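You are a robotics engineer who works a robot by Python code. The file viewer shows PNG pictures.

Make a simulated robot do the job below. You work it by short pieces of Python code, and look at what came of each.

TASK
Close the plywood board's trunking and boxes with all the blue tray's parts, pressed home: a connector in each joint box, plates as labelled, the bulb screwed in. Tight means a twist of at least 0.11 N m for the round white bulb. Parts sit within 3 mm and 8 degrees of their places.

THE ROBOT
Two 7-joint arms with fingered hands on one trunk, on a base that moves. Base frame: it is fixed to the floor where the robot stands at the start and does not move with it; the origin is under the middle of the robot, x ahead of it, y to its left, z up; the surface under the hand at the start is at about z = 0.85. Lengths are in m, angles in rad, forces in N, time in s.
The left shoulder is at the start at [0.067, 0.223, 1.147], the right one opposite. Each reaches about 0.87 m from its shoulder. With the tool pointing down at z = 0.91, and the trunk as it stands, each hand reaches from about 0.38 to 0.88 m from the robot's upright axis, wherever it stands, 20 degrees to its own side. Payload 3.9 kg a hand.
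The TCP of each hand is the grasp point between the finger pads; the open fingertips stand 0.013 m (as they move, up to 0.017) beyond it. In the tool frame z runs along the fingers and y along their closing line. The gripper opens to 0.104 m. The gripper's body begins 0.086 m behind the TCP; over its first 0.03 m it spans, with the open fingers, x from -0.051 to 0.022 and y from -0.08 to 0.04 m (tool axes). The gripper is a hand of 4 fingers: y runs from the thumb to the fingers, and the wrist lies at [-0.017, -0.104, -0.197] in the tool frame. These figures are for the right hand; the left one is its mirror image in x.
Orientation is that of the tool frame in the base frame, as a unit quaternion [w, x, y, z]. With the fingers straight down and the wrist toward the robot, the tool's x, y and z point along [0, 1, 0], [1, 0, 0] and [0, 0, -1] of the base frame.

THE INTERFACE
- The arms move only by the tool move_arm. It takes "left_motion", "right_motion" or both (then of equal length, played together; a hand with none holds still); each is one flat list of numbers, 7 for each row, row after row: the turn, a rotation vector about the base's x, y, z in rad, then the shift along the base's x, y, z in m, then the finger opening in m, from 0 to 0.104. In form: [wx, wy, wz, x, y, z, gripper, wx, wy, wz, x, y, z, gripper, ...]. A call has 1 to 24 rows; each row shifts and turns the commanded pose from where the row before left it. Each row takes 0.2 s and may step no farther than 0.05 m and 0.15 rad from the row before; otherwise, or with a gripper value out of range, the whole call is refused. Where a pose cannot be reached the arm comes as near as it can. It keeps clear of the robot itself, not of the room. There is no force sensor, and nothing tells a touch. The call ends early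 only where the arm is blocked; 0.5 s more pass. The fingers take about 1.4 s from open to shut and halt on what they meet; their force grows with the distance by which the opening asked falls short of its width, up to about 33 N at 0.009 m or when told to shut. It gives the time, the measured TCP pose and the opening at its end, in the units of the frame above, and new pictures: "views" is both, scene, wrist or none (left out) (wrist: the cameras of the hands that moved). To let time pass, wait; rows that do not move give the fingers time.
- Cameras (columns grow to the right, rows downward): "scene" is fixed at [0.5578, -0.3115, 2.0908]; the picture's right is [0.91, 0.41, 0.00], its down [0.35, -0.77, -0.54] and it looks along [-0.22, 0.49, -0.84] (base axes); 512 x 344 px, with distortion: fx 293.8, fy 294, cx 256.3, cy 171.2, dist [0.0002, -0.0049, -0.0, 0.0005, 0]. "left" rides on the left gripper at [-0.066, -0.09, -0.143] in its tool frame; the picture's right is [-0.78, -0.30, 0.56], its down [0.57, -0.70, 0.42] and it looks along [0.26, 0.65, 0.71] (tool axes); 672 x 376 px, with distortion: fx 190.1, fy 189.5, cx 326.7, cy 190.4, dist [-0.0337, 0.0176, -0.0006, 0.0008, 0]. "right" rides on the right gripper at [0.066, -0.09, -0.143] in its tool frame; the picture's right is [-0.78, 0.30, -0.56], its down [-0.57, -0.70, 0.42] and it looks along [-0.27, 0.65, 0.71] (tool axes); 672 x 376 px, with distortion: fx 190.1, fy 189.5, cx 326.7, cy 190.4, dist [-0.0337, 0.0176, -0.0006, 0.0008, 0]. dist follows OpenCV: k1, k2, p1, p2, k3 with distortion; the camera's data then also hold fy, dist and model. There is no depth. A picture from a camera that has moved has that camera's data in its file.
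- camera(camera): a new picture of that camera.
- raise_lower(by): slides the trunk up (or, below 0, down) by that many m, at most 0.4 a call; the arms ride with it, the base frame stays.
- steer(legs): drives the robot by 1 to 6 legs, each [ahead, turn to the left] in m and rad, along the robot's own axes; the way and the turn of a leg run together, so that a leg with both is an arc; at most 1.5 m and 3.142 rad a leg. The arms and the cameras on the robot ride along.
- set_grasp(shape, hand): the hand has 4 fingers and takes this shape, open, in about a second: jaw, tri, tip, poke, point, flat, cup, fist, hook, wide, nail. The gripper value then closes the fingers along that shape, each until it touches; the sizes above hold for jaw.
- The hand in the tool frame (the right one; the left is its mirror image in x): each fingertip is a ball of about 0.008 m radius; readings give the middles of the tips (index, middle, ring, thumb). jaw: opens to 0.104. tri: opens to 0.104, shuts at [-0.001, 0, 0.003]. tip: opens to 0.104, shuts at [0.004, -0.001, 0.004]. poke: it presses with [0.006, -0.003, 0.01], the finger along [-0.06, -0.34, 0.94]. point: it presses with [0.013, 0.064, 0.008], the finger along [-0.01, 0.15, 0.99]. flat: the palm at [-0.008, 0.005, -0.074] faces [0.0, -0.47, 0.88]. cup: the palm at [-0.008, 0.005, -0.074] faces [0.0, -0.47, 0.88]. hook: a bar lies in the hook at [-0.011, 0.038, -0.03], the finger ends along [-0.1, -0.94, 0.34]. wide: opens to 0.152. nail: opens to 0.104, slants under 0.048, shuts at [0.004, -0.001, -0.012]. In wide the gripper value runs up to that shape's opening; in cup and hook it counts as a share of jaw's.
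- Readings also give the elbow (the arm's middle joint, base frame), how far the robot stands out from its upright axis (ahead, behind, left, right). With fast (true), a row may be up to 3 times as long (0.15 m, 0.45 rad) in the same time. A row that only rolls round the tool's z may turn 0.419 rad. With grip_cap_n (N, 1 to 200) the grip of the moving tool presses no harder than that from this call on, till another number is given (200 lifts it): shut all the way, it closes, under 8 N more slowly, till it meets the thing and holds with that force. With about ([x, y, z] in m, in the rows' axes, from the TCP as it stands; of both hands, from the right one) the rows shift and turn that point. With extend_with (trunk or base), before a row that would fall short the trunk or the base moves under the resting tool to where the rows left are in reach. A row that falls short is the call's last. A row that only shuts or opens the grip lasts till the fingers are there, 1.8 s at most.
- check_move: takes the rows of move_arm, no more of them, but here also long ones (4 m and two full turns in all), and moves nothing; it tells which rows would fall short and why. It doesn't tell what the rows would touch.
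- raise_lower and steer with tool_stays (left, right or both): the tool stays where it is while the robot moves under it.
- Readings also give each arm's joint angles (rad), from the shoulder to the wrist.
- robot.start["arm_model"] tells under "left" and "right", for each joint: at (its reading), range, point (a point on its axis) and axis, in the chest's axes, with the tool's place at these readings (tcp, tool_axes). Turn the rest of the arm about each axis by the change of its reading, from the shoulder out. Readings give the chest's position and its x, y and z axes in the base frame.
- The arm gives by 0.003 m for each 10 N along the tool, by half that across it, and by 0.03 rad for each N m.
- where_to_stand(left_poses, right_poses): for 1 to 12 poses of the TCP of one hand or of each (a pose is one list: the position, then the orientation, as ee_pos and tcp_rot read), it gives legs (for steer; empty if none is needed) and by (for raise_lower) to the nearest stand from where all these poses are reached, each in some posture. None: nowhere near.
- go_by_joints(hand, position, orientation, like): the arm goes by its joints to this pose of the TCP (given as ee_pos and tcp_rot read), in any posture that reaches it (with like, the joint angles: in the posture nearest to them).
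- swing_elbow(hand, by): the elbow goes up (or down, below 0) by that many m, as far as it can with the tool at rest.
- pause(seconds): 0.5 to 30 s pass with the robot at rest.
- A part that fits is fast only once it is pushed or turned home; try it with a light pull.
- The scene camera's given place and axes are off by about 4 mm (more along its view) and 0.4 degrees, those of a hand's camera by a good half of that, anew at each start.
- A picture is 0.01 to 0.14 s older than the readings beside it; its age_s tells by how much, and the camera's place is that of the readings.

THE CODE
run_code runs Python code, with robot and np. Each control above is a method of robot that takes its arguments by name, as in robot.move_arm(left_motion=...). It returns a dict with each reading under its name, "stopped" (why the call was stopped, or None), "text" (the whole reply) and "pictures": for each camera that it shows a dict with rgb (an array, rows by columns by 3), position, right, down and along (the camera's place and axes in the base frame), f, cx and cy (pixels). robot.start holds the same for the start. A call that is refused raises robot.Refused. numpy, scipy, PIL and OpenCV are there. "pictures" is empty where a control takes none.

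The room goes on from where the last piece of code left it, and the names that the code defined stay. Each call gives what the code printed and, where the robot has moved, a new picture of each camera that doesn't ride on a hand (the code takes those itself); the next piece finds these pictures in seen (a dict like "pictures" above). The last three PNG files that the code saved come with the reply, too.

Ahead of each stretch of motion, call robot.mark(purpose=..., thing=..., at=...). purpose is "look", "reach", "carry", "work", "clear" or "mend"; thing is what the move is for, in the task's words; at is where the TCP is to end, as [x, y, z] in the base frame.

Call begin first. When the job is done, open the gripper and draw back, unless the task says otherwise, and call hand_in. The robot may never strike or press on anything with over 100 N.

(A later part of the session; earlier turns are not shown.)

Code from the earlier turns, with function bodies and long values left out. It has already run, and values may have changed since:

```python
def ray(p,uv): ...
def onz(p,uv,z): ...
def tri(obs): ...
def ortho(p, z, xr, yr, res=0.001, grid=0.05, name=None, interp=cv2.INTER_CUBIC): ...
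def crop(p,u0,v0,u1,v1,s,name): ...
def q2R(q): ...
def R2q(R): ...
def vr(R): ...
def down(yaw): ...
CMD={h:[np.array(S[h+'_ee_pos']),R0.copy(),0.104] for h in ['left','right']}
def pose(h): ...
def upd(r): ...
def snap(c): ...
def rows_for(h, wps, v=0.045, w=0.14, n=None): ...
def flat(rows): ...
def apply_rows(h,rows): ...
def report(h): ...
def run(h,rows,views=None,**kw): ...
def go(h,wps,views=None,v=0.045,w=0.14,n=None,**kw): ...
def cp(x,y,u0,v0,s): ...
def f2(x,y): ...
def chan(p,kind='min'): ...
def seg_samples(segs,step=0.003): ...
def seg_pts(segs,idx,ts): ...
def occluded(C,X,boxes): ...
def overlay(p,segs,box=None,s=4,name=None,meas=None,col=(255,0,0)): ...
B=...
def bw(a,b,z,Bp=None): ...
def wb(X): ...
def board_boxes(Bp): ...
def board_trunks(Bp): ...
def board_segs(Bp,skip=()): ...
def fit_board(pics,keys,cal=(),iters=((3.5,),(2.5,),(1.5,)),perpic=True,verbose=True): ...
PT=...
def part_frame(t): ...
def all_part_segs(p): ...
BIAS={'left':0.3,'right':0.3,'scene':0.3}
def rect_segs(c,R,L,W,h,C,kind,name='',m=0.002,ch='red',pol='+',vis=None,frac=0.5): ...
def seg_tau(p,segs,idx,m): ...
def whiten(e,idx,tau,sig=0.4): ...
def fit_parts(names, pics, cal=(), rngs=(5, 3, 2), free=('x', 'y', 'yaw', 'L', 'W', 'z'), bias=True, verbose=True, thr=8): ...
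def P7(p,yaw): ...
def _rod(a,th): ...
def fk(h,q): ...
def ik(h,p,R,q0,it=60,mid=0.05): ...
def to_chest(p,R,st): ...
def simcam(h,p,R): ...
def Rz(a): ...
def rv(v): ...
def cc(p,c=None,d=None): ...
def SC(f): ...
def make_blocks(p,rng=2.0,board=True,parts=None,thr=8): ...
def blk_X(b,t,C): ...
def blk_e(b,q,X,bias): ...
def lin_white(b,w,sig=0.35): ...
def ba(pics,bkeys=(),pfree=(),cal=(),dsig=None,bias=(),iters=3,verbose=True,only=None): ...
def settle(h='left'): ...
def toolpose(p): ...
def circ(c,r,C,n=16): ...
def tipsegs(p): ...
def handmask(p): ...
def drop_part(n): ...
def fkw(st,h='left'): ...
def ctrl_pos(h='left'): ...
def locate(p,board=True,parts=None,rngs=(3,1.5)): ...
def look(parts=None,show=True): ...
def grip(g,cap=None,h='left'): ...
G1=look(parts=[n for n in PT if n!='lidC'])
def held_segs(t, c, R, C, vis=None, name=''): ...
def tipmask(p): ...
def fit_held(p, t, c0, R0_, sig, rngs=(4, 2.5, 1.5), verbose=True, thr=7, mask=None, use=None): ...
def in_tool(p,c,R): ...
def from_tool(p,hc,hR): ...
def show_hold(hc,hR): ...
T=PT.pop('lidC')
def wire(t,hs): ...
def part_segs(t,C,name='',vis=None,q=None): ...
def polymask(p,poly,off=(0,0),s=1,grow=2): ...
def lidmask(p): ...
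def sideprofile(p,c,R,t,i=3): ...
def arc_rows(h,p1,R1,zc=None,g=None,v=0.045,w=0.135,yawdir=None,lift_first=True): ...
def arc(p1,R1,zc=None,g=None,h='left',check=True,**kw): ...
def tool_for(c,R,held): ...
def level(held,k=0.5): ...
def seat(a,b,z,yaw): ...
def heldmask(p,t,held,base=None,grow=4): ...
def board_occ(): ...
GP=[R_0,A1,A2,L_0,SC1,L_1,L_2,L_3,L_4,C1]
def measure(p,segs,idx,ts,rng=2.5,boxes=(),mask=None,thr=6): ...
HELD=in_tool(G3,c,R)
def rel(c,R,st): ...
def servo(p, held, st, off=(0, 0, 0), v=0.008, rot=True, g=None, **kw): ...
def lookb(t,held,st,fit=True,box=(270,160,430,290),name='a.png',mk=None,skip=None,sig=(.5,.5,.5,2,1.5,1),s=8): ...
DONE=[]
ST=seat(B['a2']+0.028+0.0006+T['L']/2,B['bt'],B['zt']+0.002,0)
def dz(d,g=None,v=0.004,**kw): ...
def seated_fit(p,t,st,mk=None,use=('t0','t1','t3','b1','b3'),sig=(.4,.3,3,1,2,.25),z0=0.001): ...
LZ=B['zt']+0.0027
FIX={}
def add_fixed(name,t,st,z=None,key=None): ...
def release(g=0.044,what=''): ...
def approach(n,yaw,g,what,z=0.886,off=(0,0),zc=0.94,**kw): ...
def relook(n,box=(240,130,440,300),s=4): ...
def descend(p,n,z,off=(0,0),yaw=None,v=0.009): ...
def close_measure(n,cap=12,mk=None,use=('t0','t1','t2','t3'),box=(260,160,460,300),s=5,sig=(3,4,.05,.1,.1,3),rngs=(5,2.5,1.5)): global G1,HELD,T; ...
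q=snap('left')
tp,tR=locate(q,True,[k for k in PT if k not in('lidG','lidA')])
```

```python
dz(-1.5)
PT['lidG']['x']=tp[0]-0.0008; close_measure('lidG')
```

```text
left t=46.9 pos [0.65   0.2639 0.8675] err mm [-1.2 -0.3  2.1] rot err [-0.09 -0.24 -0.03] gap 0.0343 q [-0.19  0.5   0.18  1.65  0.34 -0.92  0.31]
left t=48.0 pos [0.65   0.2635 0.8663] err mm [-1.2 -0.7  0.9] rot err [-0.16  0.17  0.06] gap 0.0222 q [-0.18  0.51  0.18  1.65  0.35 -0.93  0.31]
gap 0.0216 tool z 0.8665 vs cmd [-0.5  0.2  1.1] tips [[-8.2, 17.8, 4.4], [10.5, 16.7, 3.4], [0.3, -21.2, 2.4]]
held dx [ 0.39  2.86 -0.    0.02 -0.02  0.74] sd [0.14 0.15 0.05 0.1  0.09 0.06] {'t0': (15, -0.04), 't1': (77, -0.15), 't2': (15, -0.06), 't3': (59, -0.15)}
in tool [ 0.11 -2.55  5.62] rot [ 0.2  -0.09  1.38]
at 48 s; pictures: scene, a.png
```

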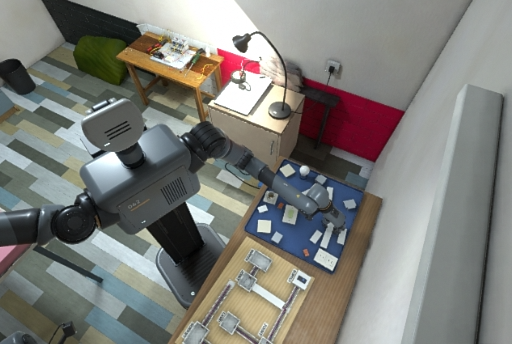

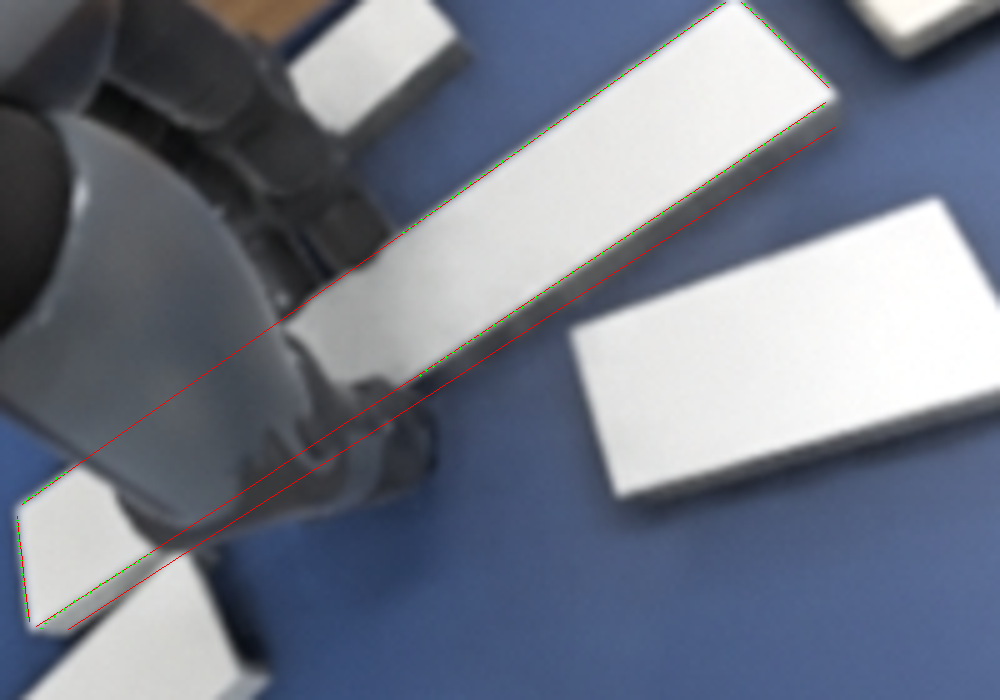

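```python
def flipto(st,held,yaw):
    # choose the seat's direction (0 or 180 degrees) so that the tool's yaw is nearest to yaw
    best=None
    for k in (0,180):
        s=(st[0],st[1]@Rz(k)); R=tool_for(*s,held)[1]; e=abs(np.degrees(vr(R@down(yaw).T))[2])
        if best is None or e<best[0]: best=(e,s)
    return best[1]
def lid_seat(key,L):
    h=0.028; z=LZ
    if key=='G': return seat((B['a4']+h+B['a1']-.0143)/2,B['be'],z,0)
    if key=='E': return seat((B['a3']+B['a1'])/2,B['bj'],z,0)
    if key=='B': return seat(B['a1'],(B['bj']+h+B['bt']-.0143)/2,z,90)
    if key=='A': return seat(B['a1'],B['bt']+.0149+L/2,z,90)
    if key=='F': return seat(B['a1'],(B['bj']-h+B['be']+.0143)/2,z,90)
    if key=='D': return seat(B['a2'],(B['bt']+B['bsw'])/2,z,90)
    if key=='H': return seat(B['a4'],(B['be']+.0421+B['bend']-.0143)/2,z,90)
B['bend']=0.0398
def carry(n,st,yaw,what,off=(0,0,26),zc=0.942,**kw):
    global ST,ERR
    ST=flipto(st,HELD,yaw) if yaw is not None else st
    tp,tR=tool_for(ST[0]+Rz(B['yaw'])@np.array(off)*1e-3,ST[1],HELD)
    robot.mark(purpose='carry',thing=what,at=[float(x) for x in tool_for(*ST,HELD)[0]])
    PT.pop(n,None)
    for p in GP: p['blocks']=[b for b in p['blocks'] if b['o']!=n]
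    arc(tp+[0,0,0.0005],tR,zc,**kw); ERR=[]
T['W']=0.0274
print('gap G',B['a1']-.0143-B['a4']-.028,T['L'])
carry('lidG',lid_seat('G',T['L']),-98,'trunking lid (186 mm)',off=(1.0,0,26))
p=lookb(T,HELD,ST,box=(240,130,460,310),s=5)
```

```text
gap G 0.18760421995469964 0.18597827250548352
left t=52.8 pos [ 0.4478 -0.3602  0.9098] err mm [-0.7 -0.4  0.7] rot err [ 0.03  0.26 -0.19] gap 0.0204 q [ 0.76  0.17 -0.93  1.26  0.93 -0.96 -0.37]
tool vs cmd [ 0.6 -0.4 -0.1] [-0.13  0.08 -0.06] n 200 d [-0.01 -0.03 -0.05 -0.89  0.47  1.63]
pred [ 1.61 -0.38 26.43] [-0.14  0.06 -0.06]
held dx [-0.27 -0.25  0.09  1.41 -1.52  1.02] sd [0.19 0.2  0.28 0.65 0.26 0.15] {'t0': (15, -0.08), 't1': (58, -0.25), 'b1': (73, 0.72), 't2': (11, -0.03), 't3': (48, 0.27)}
seen [ 1.34 -0.62 26.52] [ 1.27 -1.46  0.96]
at 53 s; pictures: scene, a.png
```

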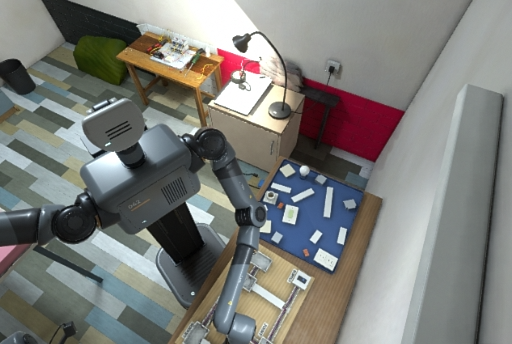

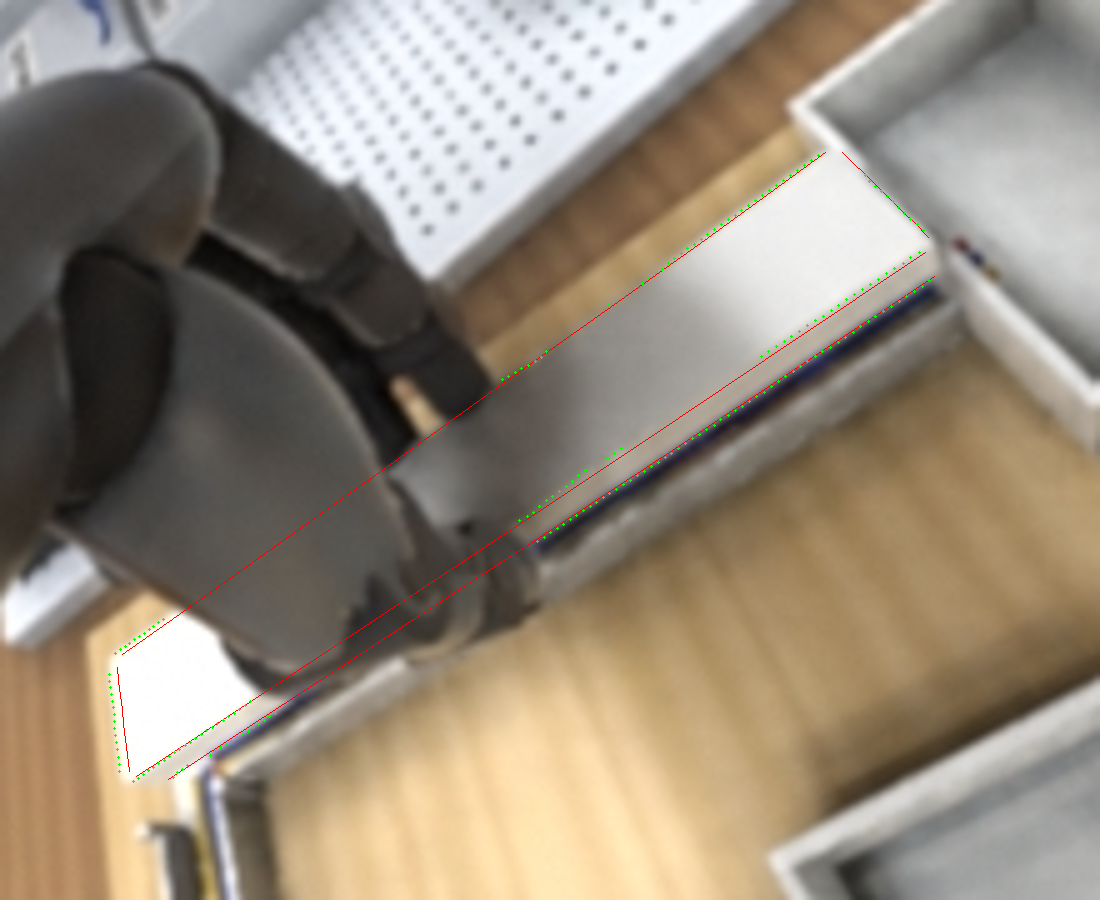

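```python
def reheld(p,sig=(1,1.5,1.5,8,3,2),rngs=(3,2,1.2),use=None,box=(240,130,460,310),s=5,mk=None,name='a.png'):
    global HELD
    c,R=fit_held(p,dict(T,ch='rgb'),*from_tool(p,*HELD),sig,rngs=rngs,mask=(mk or lidmask)(p),use=use); print('seen',*rel(c,R,ST)); HELD=in_tool(p,c,R); show_hold(*HELD)
    if name: overlay(cc(p),p['hsegs'],box,s,name,p['hmeas'])
H0=HELD; reheld(p); print(np.round(p['tips']*1e3,1))
```

```text
held dx [-0.39 -0.36 -0.05  1.39 -1.68  1.1 ] sd [0.22 0.25 0.36 0.7  0.3  0.17] {'t0': (15, -0.06), 't1': (56, -0.17), 'b1': (73, 0.77), 't2': (11, -0.05), 't3': (49, 0.35)}
seen [ 1.22 -0.74 26.38] [ 1.25 -1.62  1.04]
in tool [-0.26 -2.17  5.67] rot [1.87 1.32 2.49]
[[ -8.5  17.9   4.2]
 [ 10.7  17.1   4.2]
 [ 29.9  -5.  -63.4]
 [ -1.1 -21.6   2.3]]
at 53 s; pictures: a.png
```

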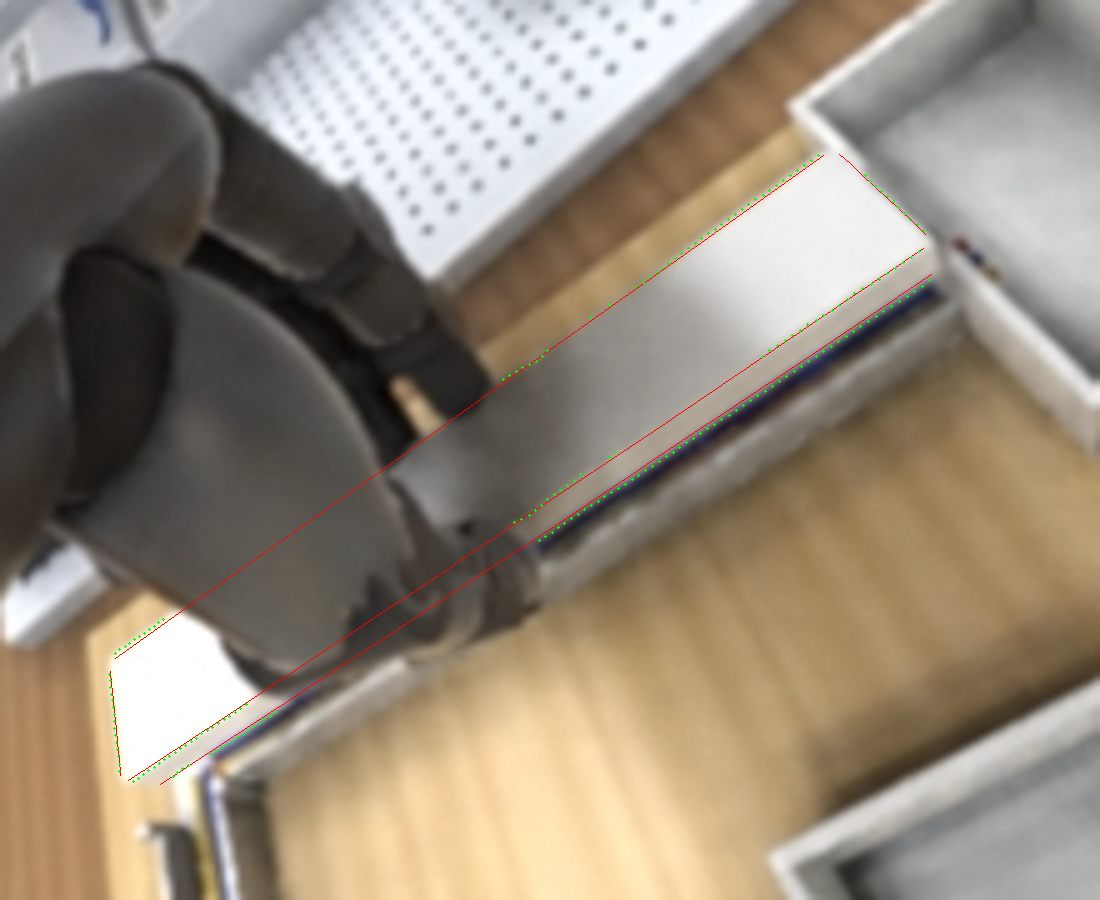

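```python
def linpic(p,gam=2.2):
    q=dict(p); q['rgb']=255*(np.asarray(p['rgb'])/255.)**gam
    for k in list(q):
        if k.startswith('_ch'): del q[k]
    return q
HELD=H0; b0=BIAS['left']
for gam,bi in[(1,.25),(2.2,0),(3,0)]:
    BIAS['left']=bi
    for pp,tt in((G1,T),(p,T)):
        pl=linpic(pp,gam); c,R=fit_held(pl,dict(tt,ch='rgb'),*from_tool(pp,*H0),(1,1.5,1.5,8,3,2),rngs=(2.5,1.5),mask=lidmask(pp),thr=4)
BIAS['left']=b0
print(p['rgb'][275:280,265:270,1]); print(p['rgb'][165:170,400:405,1])
```

```text
held dx [-0.09 -0.05 -0.24  0.22 -0.18  0.15] sd [0.21 0.25 0.37 0.7  0.3  0.17] {'t0': (15, -0.04), 't1': (77, -0.08), 'b1': (33, 0.26), 't2': (15, -0.04), 't3': (59, 0.09)}
held dx [-0.4  -0.4  -0.07  1.48 -1.71  1.12] sd [0.22 0.25 0.36 0.69 0.31 0.18] {'t0': (15, -0.08), 't1': (64, -0.23), 'b1': (72, 0.83), 't2': (11, -0.03), 't3': (60, 0.28)}
held dx [-0.07 -0.09 -0.32  0.35 -0.19  0.18] sd [0.22 0.27 0.4  0.72 0.32 0.19] {'t0': (15, 0.0), 't1': (77, -0.06), 'b1': (15, 0.24), 't2': (15, -0.0), 't3': (59, 0.08)}
held dx [-0.72 -0.64 -0.39  0.48 -2.28  1.48] sd [0.22 0.24 0.35 0.71 0.3  0.17] {'t0': (15, -0.11), 't1': (73, 0.03), 'b1': (72, 0.62), 't2': (11, -0.06), 't3': (60, 0.32)}
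held dx [-0.01 -0.3  -0.64  0.86 -0.22  0.21] sd [0.22 0.28 0.4  0.71 0.32 0.2 ] {'t0': (15, -0.06), 't1': (77, -0.07), 'b1': (15, 0.13), 't2': (15, 0.02), 't3': (59, -0.02)}
held dx [-0.79 -0.91 -0.75  0.59 -2.53  1.63] sd [0.23 0.24 0.35 0.71 0.3  0.17] {'t0': (15, -0.11), 't1': (69, 0.03), 'b1': (73, 0.53), 't2': (11, -0.06), 't3': (60, 0.26)}
[[255 255 255 255 255]
 [254 255 255 255 255]
 [254 254 254 255 255]
 [255 255 254 255 254]
 [255 254 255 254 255]]
[[241 242 241 240 240]
 [242 240 239 240 241]
 [241 241 240 241 242]
 [241 240 241 242 242]
 [240 240 241 242 242]]
at 53 s; pictures: none, as the robot has not moved
```

```python
def blend(A,Bh,k):
    return A[0]+(Bh[0]-A[0])*k,A[1]@rv(vr(A[1].T@Bh[1])*k)
c,R=fit_held(p,dict(T,ch='rgb'),*from_tool(p,*H0),(1,1.5,1.5,8,3,2),rngs=(2.5,1.5),mask=lidmask(p),verbose=False)
HELD=blend(H0,in_tool(p,c,R),0.5); show_hold(*HELD)
def step(p,off,v=0.008,rot=True,avg=True,**kw):
    # off in board axes (a,b,z) mm from the seat; uses the mean following error of the last pictures
    tp,tR=toolpose(p); ERR.append(tp-CMD['left'][0]); e=ERR[-1] if not avg else 0.5*ERR[-1]+0.5*np.mean(ERR[-3:],0)
    c=ST[0]+Rz(B['yaw'])@np.array(off,float)*1e-3
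    if rot: dp,dR=tool_for(c,ST[1],HELD)
    else: dR=tR; dp=c-tR@HELD[0]
    return go('left',[(dp-e,dR@tR.T@CMD['left'][1],None)],v=v,**kw)
def rel(c,R,st):
    Rb=Rz(B['yaw']); return (Rb.T@(c-st[0])*1e3).round(2),np.degrees(Rb.T@vr(R@st[1].T)).round(2)
step(p,(0.2,0,13)); p=lookb(T,HELD,ST,box=(240,130,460,310),s=5)
```

```text
in tool [-0.09 -2.35  5.67] rot [1.06 0.61 1.95]
left t=53.5 pos [ 0.447  -0.3584  0.8945] err mm [-0.5  0.6 -1.2] rot err [ 0.15 -0.13 -0.26] gap 0.0207 q [ 0.76  0.16 -0.93  1.22  0.96 -0.94 -0.41]
tool vs cmd [ 0.3  0.1 -1.2] [ 0.11 -0.04 -0.  ] n 169 d [-0.04 -0.05 -0.07 -0.85 -0.46  0.47]
pred [-0.13  0.53 11.85] [ 0.26 -0.08  0.06]
held dx [ 0.43 -0.27 -0.09  1.1   1.65 -0.61] sd [0.18 0.21 0.29 0.74 0.23 0.15] {'t0': (11, -0.11), 't1': (48, -0.11), 'b1': (73, 0.53), 't2': (15, -0.12), 't3': (54, 0.23)}
seen [ 0.31  0.26 11.76] [ 1.36  1.57 -0.55]
at 53 s; pictures: scene, a.png
```

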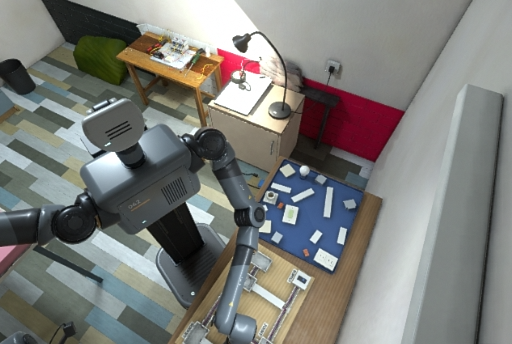

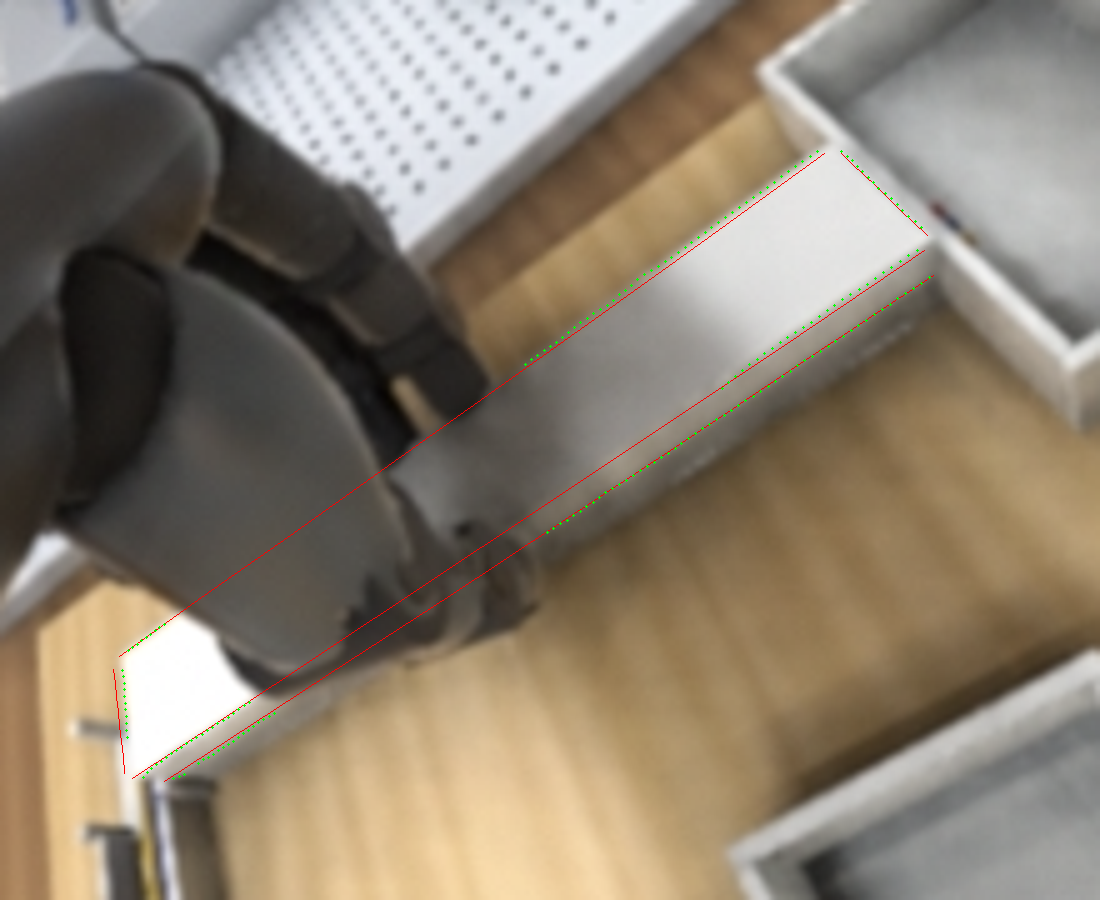

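```python
step(p,(0.2,0,3.0),v=0.004,rot=False); p=lookb(T,HELD,ST,box=(240,130,460,310),s=5); seated_fit(p,T,ST,z0=0.003);
```

```text
left t=54.5 pos [ 0.4481 -0.3574  0.8849] err mm [ 0.5  2.  -1.7] rot err [ 0.15 -0.13 -0.26] gap 0.0207 q [ 0.76  0.15 -0.93  1.19  0.96 -0.92 -0.43]
tool vs cmd [ 0.2  0.2 -0.5] [ 0.17 -0.05 -0.02] n 166 d [ 0.01 -0.04 -0.07 -1.71 -0.84  0.55]
pred [-0.02  0.22  3.45] [ 0.31 -0.09  0.04]
held dx [-0.27  0.1   0.01 -0.31  0.54 -0.06] sd [0.42 0.24 0.35 0.69 0.25 0.15] {'t0': (15, -0.05), 't1': (63, -0.36), 'b1': (72, 0.8), 't3': (58, 0.15)}
seen [-0.3   0.32  3.45] [-0.    0.45 -0.02]
seatfit [-0.1   0.13  3.18] [-0.09  0.42 -0.01]
at 54 s; pictures: scene, a.png
```

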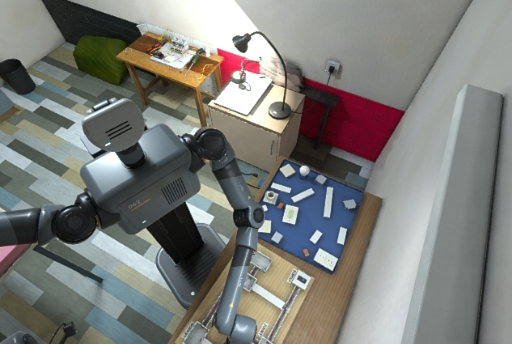

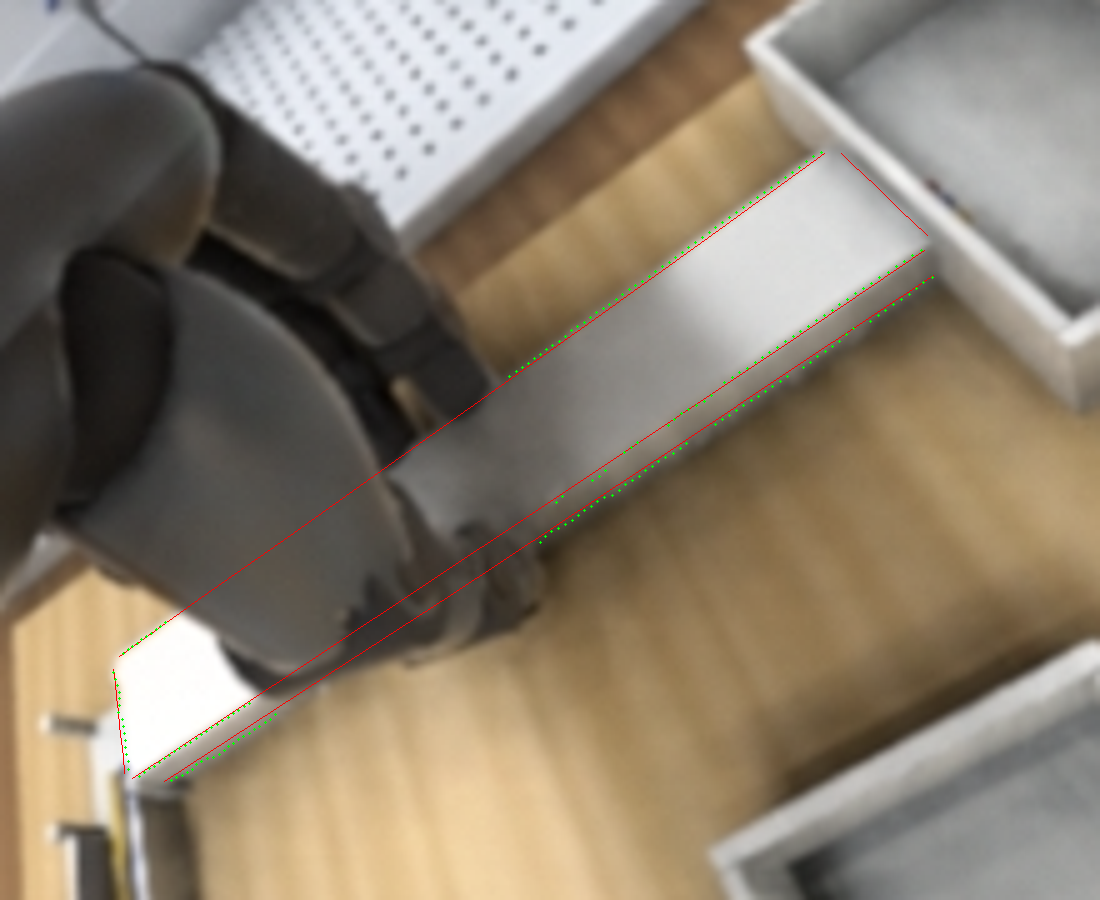

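```python
def status(fit=seated_fit,**kw):
    p=lookb(T,HELD,ST,fit=False); c,R=fit(p,T,ST,**kw); return p,rel(c,R,ST)
def press(p,what,depth=11.0):
    z=rel(*from_tool(p,*HELD),ST)[0][2]
    robot.mark(purpose='work',thing=what,at=[float(x) for x in tool_for(*ST,HELD)[0]])
    dz(-(z+depth),v=0.003); return depth
d=press(p,'trunking lid (186 mm)'); p,r1=status(z0=0)
if r1[0][2]<0.5:
    dz(d+3.0,v=0.004); p,r2=status(z0=0)
overlay(cc(p),p['hsegs'],(240,130,460,310),4,'a.png',p['hmeas']);
```

```text
left t=55.7 pos [ 0.4482 -0.3589  0.8797] err mm [0.6 0.5 7.6] rot err [-0.21 -0.33 -0.26] gap 0.0214 q [ 0.76  0.13 -0.94  1.15  0.97 -0.9  -0.45]
tool vs cmd [ 0.2 -0.5  8. ] [-0.31 -0.34 -0.03] n 161 d [ 0.   -0.02 -0.05 -0.67 -0.75  1.24]
pred [ 0.13 -0.49 -2.57] [-0.12 -0.44  0.04]
seatfit [0.05 0.31 0.08] [-0.08  0.21 -0.18]
left t=56.9 pos [ 0.4469 -0.3595  0.8828] err mm [-0.7 -0.1 -3.3] rot err [ 0.4   0.08 -0.26] gap 0.0203 q [ 0.76  0.14 -0.93  1.18  0.96 -0.92 -0.43]
tool vs cmd [ 0.4 -0.2 -3.7] [ 0.22  0.01 -0.05] n 165 d [-0.01 -0.03 -0.08 -1.54  0.1   0.92]
pred [ 0.3  -0.15 -0.17] [ 0.36 -0.02  0.01]
seatfit [-0.07  0.19 -0.02] [-0.38  0.11 -0.19]
at 57 s; pictures: scene, a.png
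```

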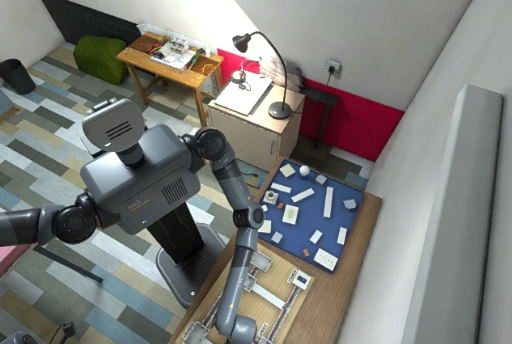

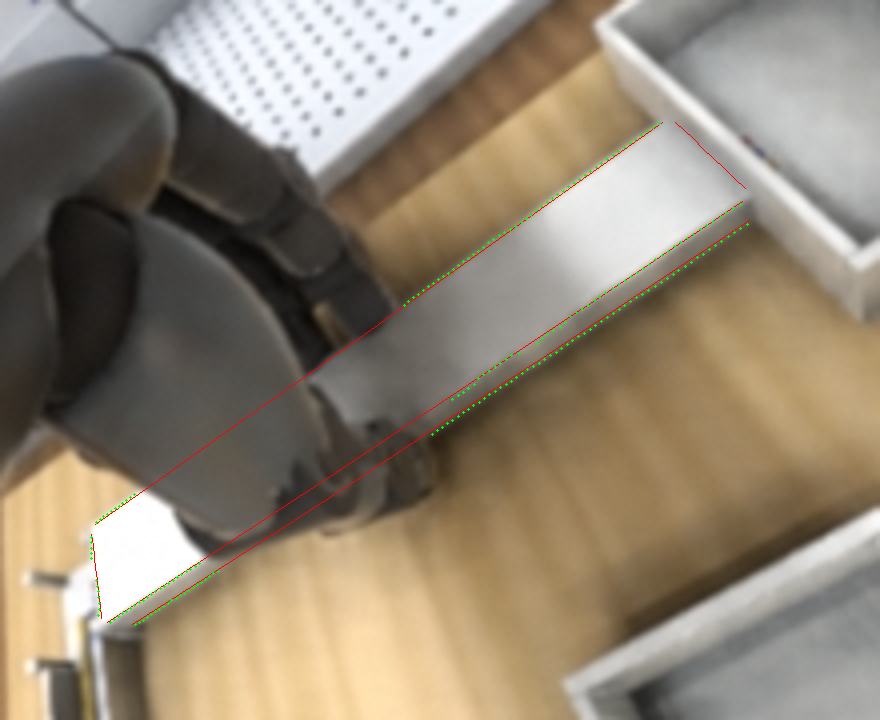

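```python
add_fixed('lidG',T,ST,LZ,'G')
release(0.038,'trunking lid (186 mm)')
p=approach('lidE',PT['lidE']['yaw']-90,0.037,'trunking lid (94 mm)',off=(0,-3))
```

```text
left t=58.2 pos [ 0.4484 -0.3597  0.8861] err mm [ 0.8 -0.3 -0. ] rot err [ 0.28  0.09 -0.37] gap 0.0377 q [ 0.76  0.14 -0.93  1.18  0.96 -0.92 -0.43]
left t=62.9 pos [0.3736 0.3693 0.8872] err mm [-1.9 -0.8  0.2] rot err [-0.11 -0.   -0.23] gap 0.0374 q [-0.88  0.7   0.54  1.91  1.65 -1.34 -1.6 ]
lidE moved 0.4 0.2 0.1 pts 51 tool vs cmd [-2.3 -1.2 -1.2] tips [[-8.7, 25.2, 4.4], [11.0, 27.4, 4.1], [0.7, -26.5, 2.6]]
at 63 s; pictures: scene, a.png
```

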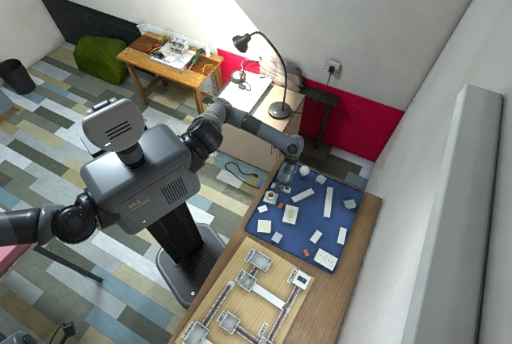

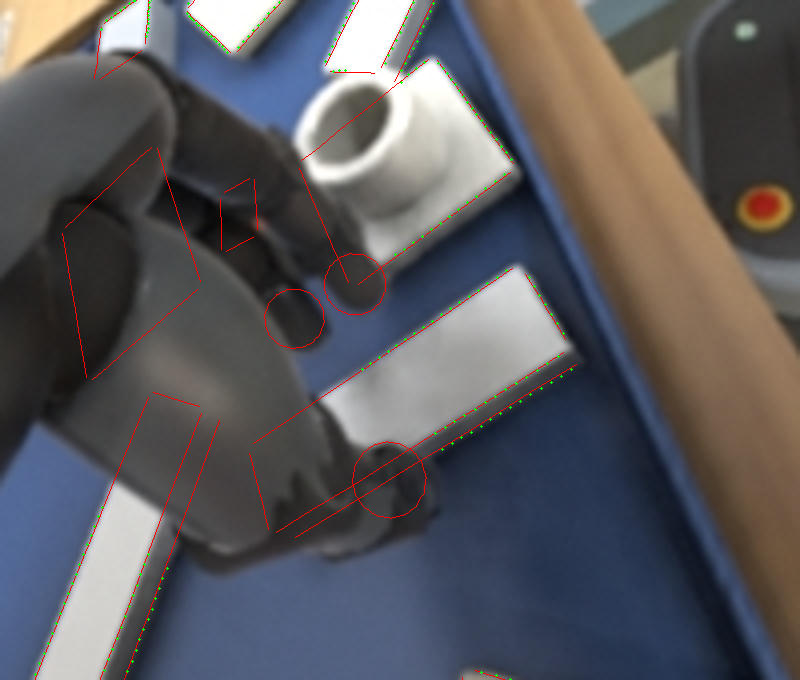

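```python
for t_ in list(PT.values())+list(FIX.values()):
    if t_['k']=='lid': t_['h']=0.0105; t_['W']=0.0275
descend(p,'lidE',0.8666,(0,-2.5))
q=snap('left'); q['skip']=tuple(DONE); tp,tR=locate(q); print(tp.round(4))
if tp[2]<0.8678: close_measure('lidE',box=(260,160,420,290))
```

```text
left t=63.9 pos [0.3763 0.3695 0.8666] err mm [-0.7 -1.  -1.1] rot err [-0.11 -0.   -0.23] gap 0.0374 q [-0.84  0.7   0.5   1.85  1.62 -1.32 -1.63]
[0.3756 0.3702 0.8672]
left t=65.0 pos [0.376  0.3695 0.8668] err mm [-1.  -1.  -0.9] rot err [-0.    0.   -0.23] gap 0.025 q [-0.84  0.69  0.5   1.85  1.62 -1.32 -1.63]
gap 0.0232 tool z 0.8676 vs cmd [-1.8 -0.5 -0.1] tips [[-8.4, 21.2, 2.7], [11.1, 18.1, 4.1], [-0.7, -20.1, 2.8]]
held dx [-0.51  2.53 -0.   -0.    0.01  3.69] sd [0.16 0.22 0.05 0.1  0.1  0.3 ] {'t1': (26, 0.05), 't2': (15, -0.05), 't3': (17, 0.05)}
in tool [-0.28  0.17  6.7 ] rot [0.06 0.17 3.84]
at 66 s; pictures: scene, a.png
```

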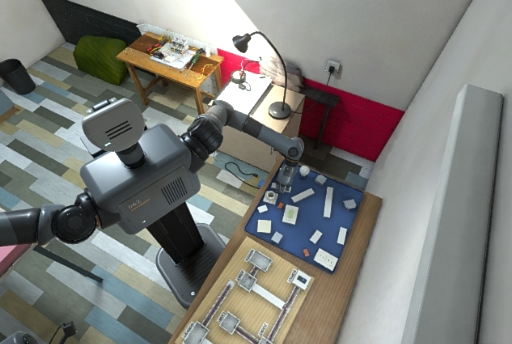

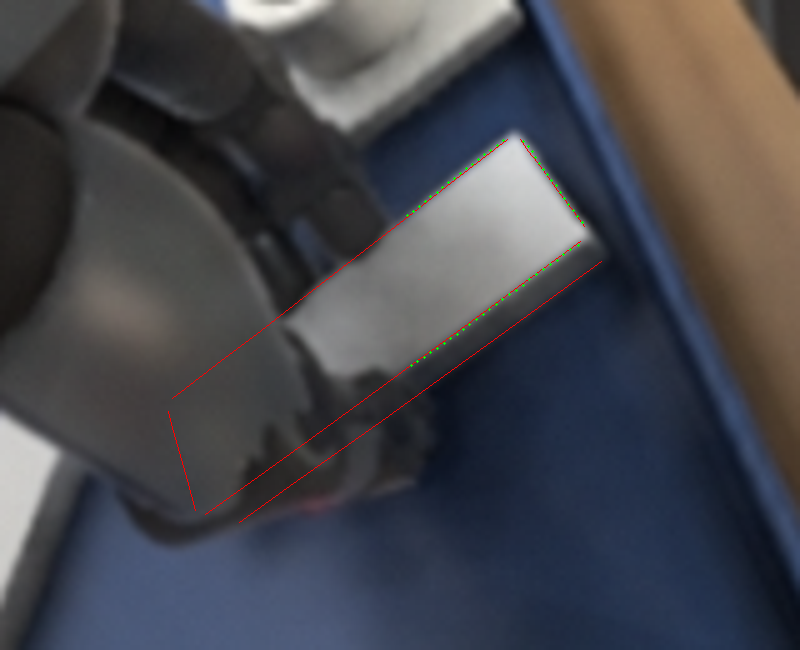

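```python
def lift_measure(n,what,st,h=0.03,sig=(.6,.7,.7,3,2,1.2),mk=None,use=None,box=(260,160,420,290),s=5):
    global HELD
    robot.mark(purpose='carry',thing=what,at=[float(x) for x in st[0]+[0,0,0.006]])
    go('left',[(CMD['left'][0]+[0,0,h],None,None)],v=0.01)
    p=snap('left'); p['skip']=tuple(DONE); p['mask']=heldmask(p,T,HELD); locate(p,True,[k for k in PT if k!=n])
    c,R=fit_held(p,T,*from_tool(p,*HELD),sig,mask=(mk or lidmask)(p),use=use); HELD=in_tool(p,c,R); show_hold(*HELD)
    overlay(cc(p),p['hsegs'],box,s,'b.png',p['hmeas']); return p
st=lid_seat('E',T['L']); print('gap',B['a1']-B['a3']-0.056,T['L'])
G3=lift_measure('lidE','trunking lid (94 mm)',st)
if len(G3['hmeas'])>50:
    carry('lidE',st,-98,'trunking lid (94 mm)',off=(0,0,27))
    p=lookb(T,HELD,ST,s=6)
```

```text
gap 0.09576979747909348 0.0941890548428661
left t=66.6 pos [0.3764 0.3704 0.8974] err mm [-0.6 -0.1 -0.3] rot err [-0.    0.   -0.23] gap 0.0221 q [-0.89  0.7   0.57  1.93  1.66 -1.36 -1.58]
held dx [-0.08  0.14 -0.19  3.17 -0.55 -0.65] sd [0.17 0.38 0.59 0.96 0.89 0.51] {'t1': (8, 0.04), 'b1': (25, 0.0), 't2': (15, 0.05), 't3': (18, -0.05)}
in tool [-0.37  0.04  6.89] rot [0.5  3.36 3.19]
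left t=70.7 pos [ 0.4945 -0.2622  0.912 ] err mm [ 0.  -1.5  0.7] rot err [ 0.11  0.05 -0.11] gap 0.022 q [ 0.52  0.31 -0.65  1.5   0.97 -1.12 -0.63]
tool vs cmd [-0.4 -1.3  0.1] [-0.1   0.05  0.18] n 228 d [-0.05 -0.05 -0.03 -1.14  0.28  0.61]
pred [-0.19 -1.37 27.6 ] [-0.11  0.03  0.18]
held dx [-0.25  0.26 -0.2   0.56  0.18  0.11] sd [0.22 0.3  0.41 0.86 0.95 0.62] {'t1': (26, 0.02), 'b1': (26, 0.01), 't2': (6, 0.09), 't3': (18, -0.04)}
seen [-0.44 -1.12 27.4 ] [0.45 0.22 0.29]
at 71 s; pictures: scene, b.png, a.png
```

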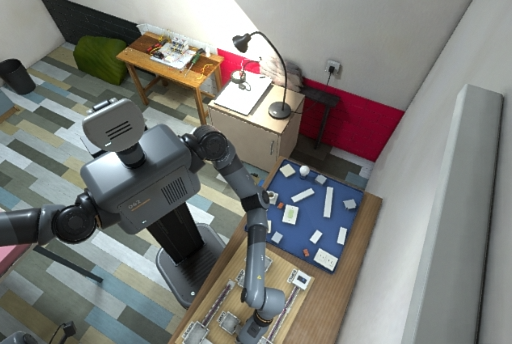

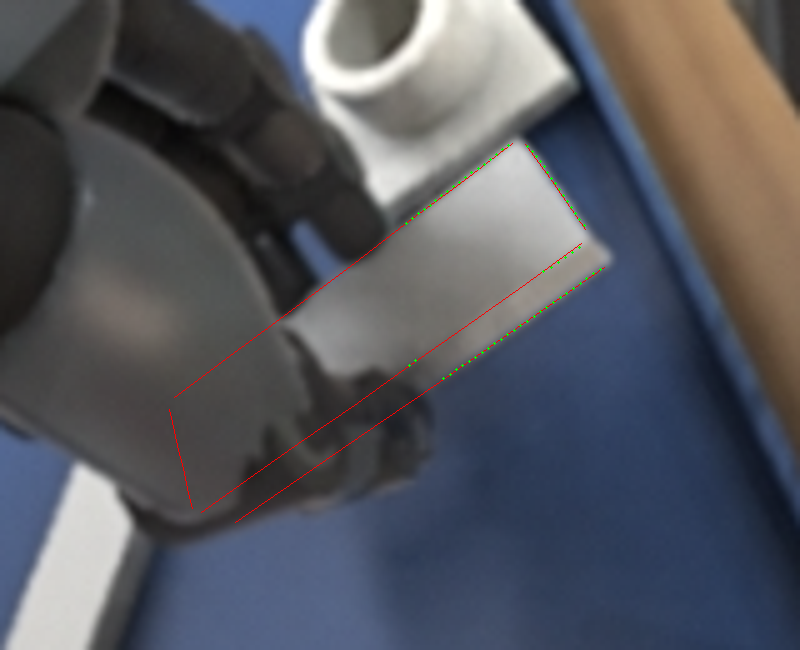

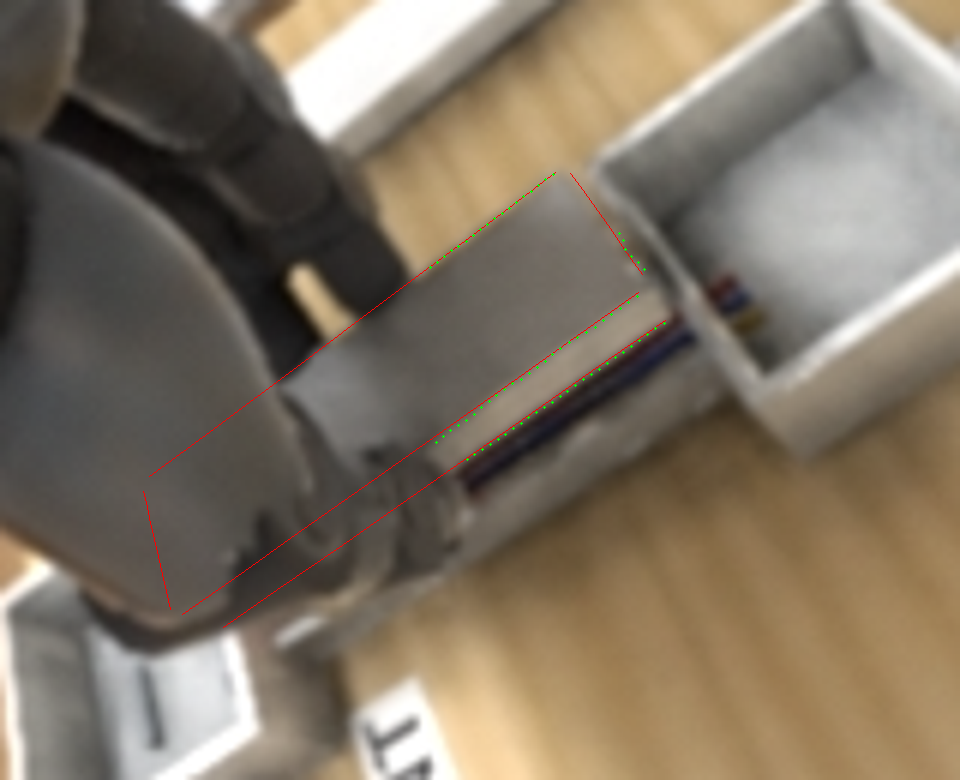

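```python
def okay(p,z,lat=0.9,tilt=2.6):
    d,a=rel(*p['seen'],ST); d0,a0=rel(*from_tool(p,*HELD),ST); tp,tR=toolpose(p)
    good=abs(d0[2]-z)<1.8 and np.abs(a[:2]).max()<tilt and abs(d[2]-d0[2])<1.0
    print('okay',good); return good
step(p,(0.1,0,12.5),v=0.005); p=lookb(T,HELD,ST,s=6,name='b.png')
if okay(p,12.5):
    step(p,(0.1,0,3.0),v=0.004,rot=False); p=lookb(T,HELD,ST,s=6); okay(p,3); seated_fit(p,T,ST,z0=0.003)
```

```text
left t=71.7 pos [ 0.4941 -0.2605  0.8967] err mm [-0.8 -1.1  0.5] rot err [-0.12 -0.    0.07] gap 0.022 q [ 0.51  0.3  -0.66  1.46  0.97 -1.09 -0.66]
tool vs cmd [-1.  -1.7  0.9] [-0.26 -0.02  0.34] n 214 d [-0.04 -0.05 -0.13 -0.09  0.76  1.55]
pred [-0.46 -0.44 13.34] [-0.15 -0.09  0.16]
held dx [-0.34  0.22 -0.3   2.06 -4.77 -0.98] sd [0.16 0.32 0.43 1.48 0.87 0.5 ] {'b1': (26, -0.13), 't2': (15, -0.03), 't3': (15, -0.09)}
seen [-0.8  -0.22 13.04] [ 1.92 -4.86 -0.81]
okay False
at 72 s; pictures: scene, b.png
```

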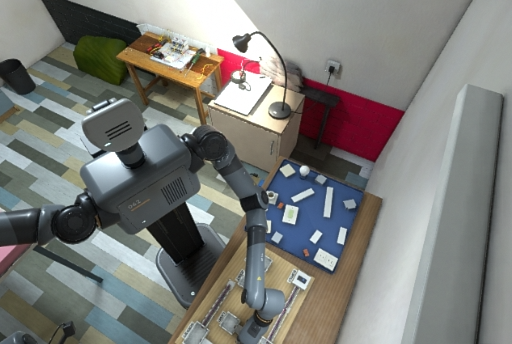

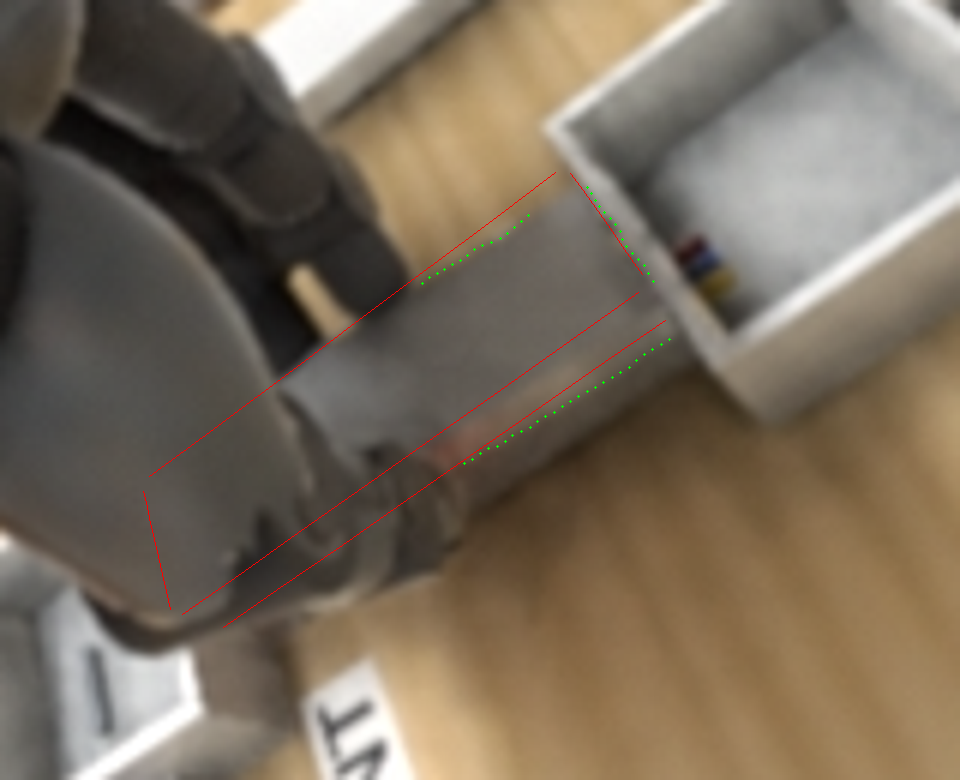

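```python
def widefit(p,pitch0=0,use=('t1','t3','b1','b3'),box=(270,160,430,290),s=6,name='a.png'):
    c0,R0_=from_tool(p,*HELD); R0_=R0_@rv([0,np.radians(pitch0),0])
    c,R=fit_held(p,dict(T,ch='rgb'),c0,R0_,(.4,.5,.6,3,8,.7),rngs=(3,2,1.2),mask=lidmask(p),use=use,thr=3); print('wide',*rel(c,R,ST))
    overlay(cc(p),p['hsegs'],box,s,name,p['hmeas']); return c,R
widefit(p,-6,name='b.png')
robot.mark(purpose='mend',thing='trunking lid (94 mm)',at=[float(x) for x in tool_for(*ST,HELD)[0]])
def shift(da,db,dz_,n=1,g=None): return go('left',[(CMD['left'][0]+Rz(B['yaw'])@np.array([da,db,dz_])*1e-3,None,g)],n=n)
shift(-1.5,0.3,0.5)
p=lookb(T,HELD,ST,fit=False); widefit(p,-4);
```

```text
held dx [ 0.    0.1  -0.16  1.22 -1.19  0.04] sd [0.4  0.32 0.47 0.96 1.08 0.65] {'t1': (18, -0.05), 'b1': (25, -0.0), 't3': (20, -0.04)}
wide [-0.45 -0.34 13.19] [ 1.08 -7.28  0.27]
left t=72.1 pos [ 0.4941 -0.2603  0.8967] err mm [ 0.6 -1.4 -0. ] rot err [-0.23  0.01  0.18] gap 0.0225 q [ 0.51  0.31 -0.66  1.47  0.97 -1.09 -0.66]
tool vs cmd [ 0.8 -1.5  0. ] [-0.26 -0.    0.36] n 214 d [-0.06 -0.06 -0.11 -1.29 -0.45  0.12]
pred [-0.24  0.3  12.94] [-0.15 -0.07  0.18]
held dx [ 0.    0.42  0.51 -4.7  -1.66 -1.  ] sd [0.4  0.32 0.49 1.08 1.21 0.66] {'t1': (21, -0.01), 'b1': (6, 0.95), 't3': (13, 0.41)}
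wide [-0.27  0.73 13.44] [-4.8  -5.73 -0.98]
at 72 s; pictures: scene, b.png, a.png
```

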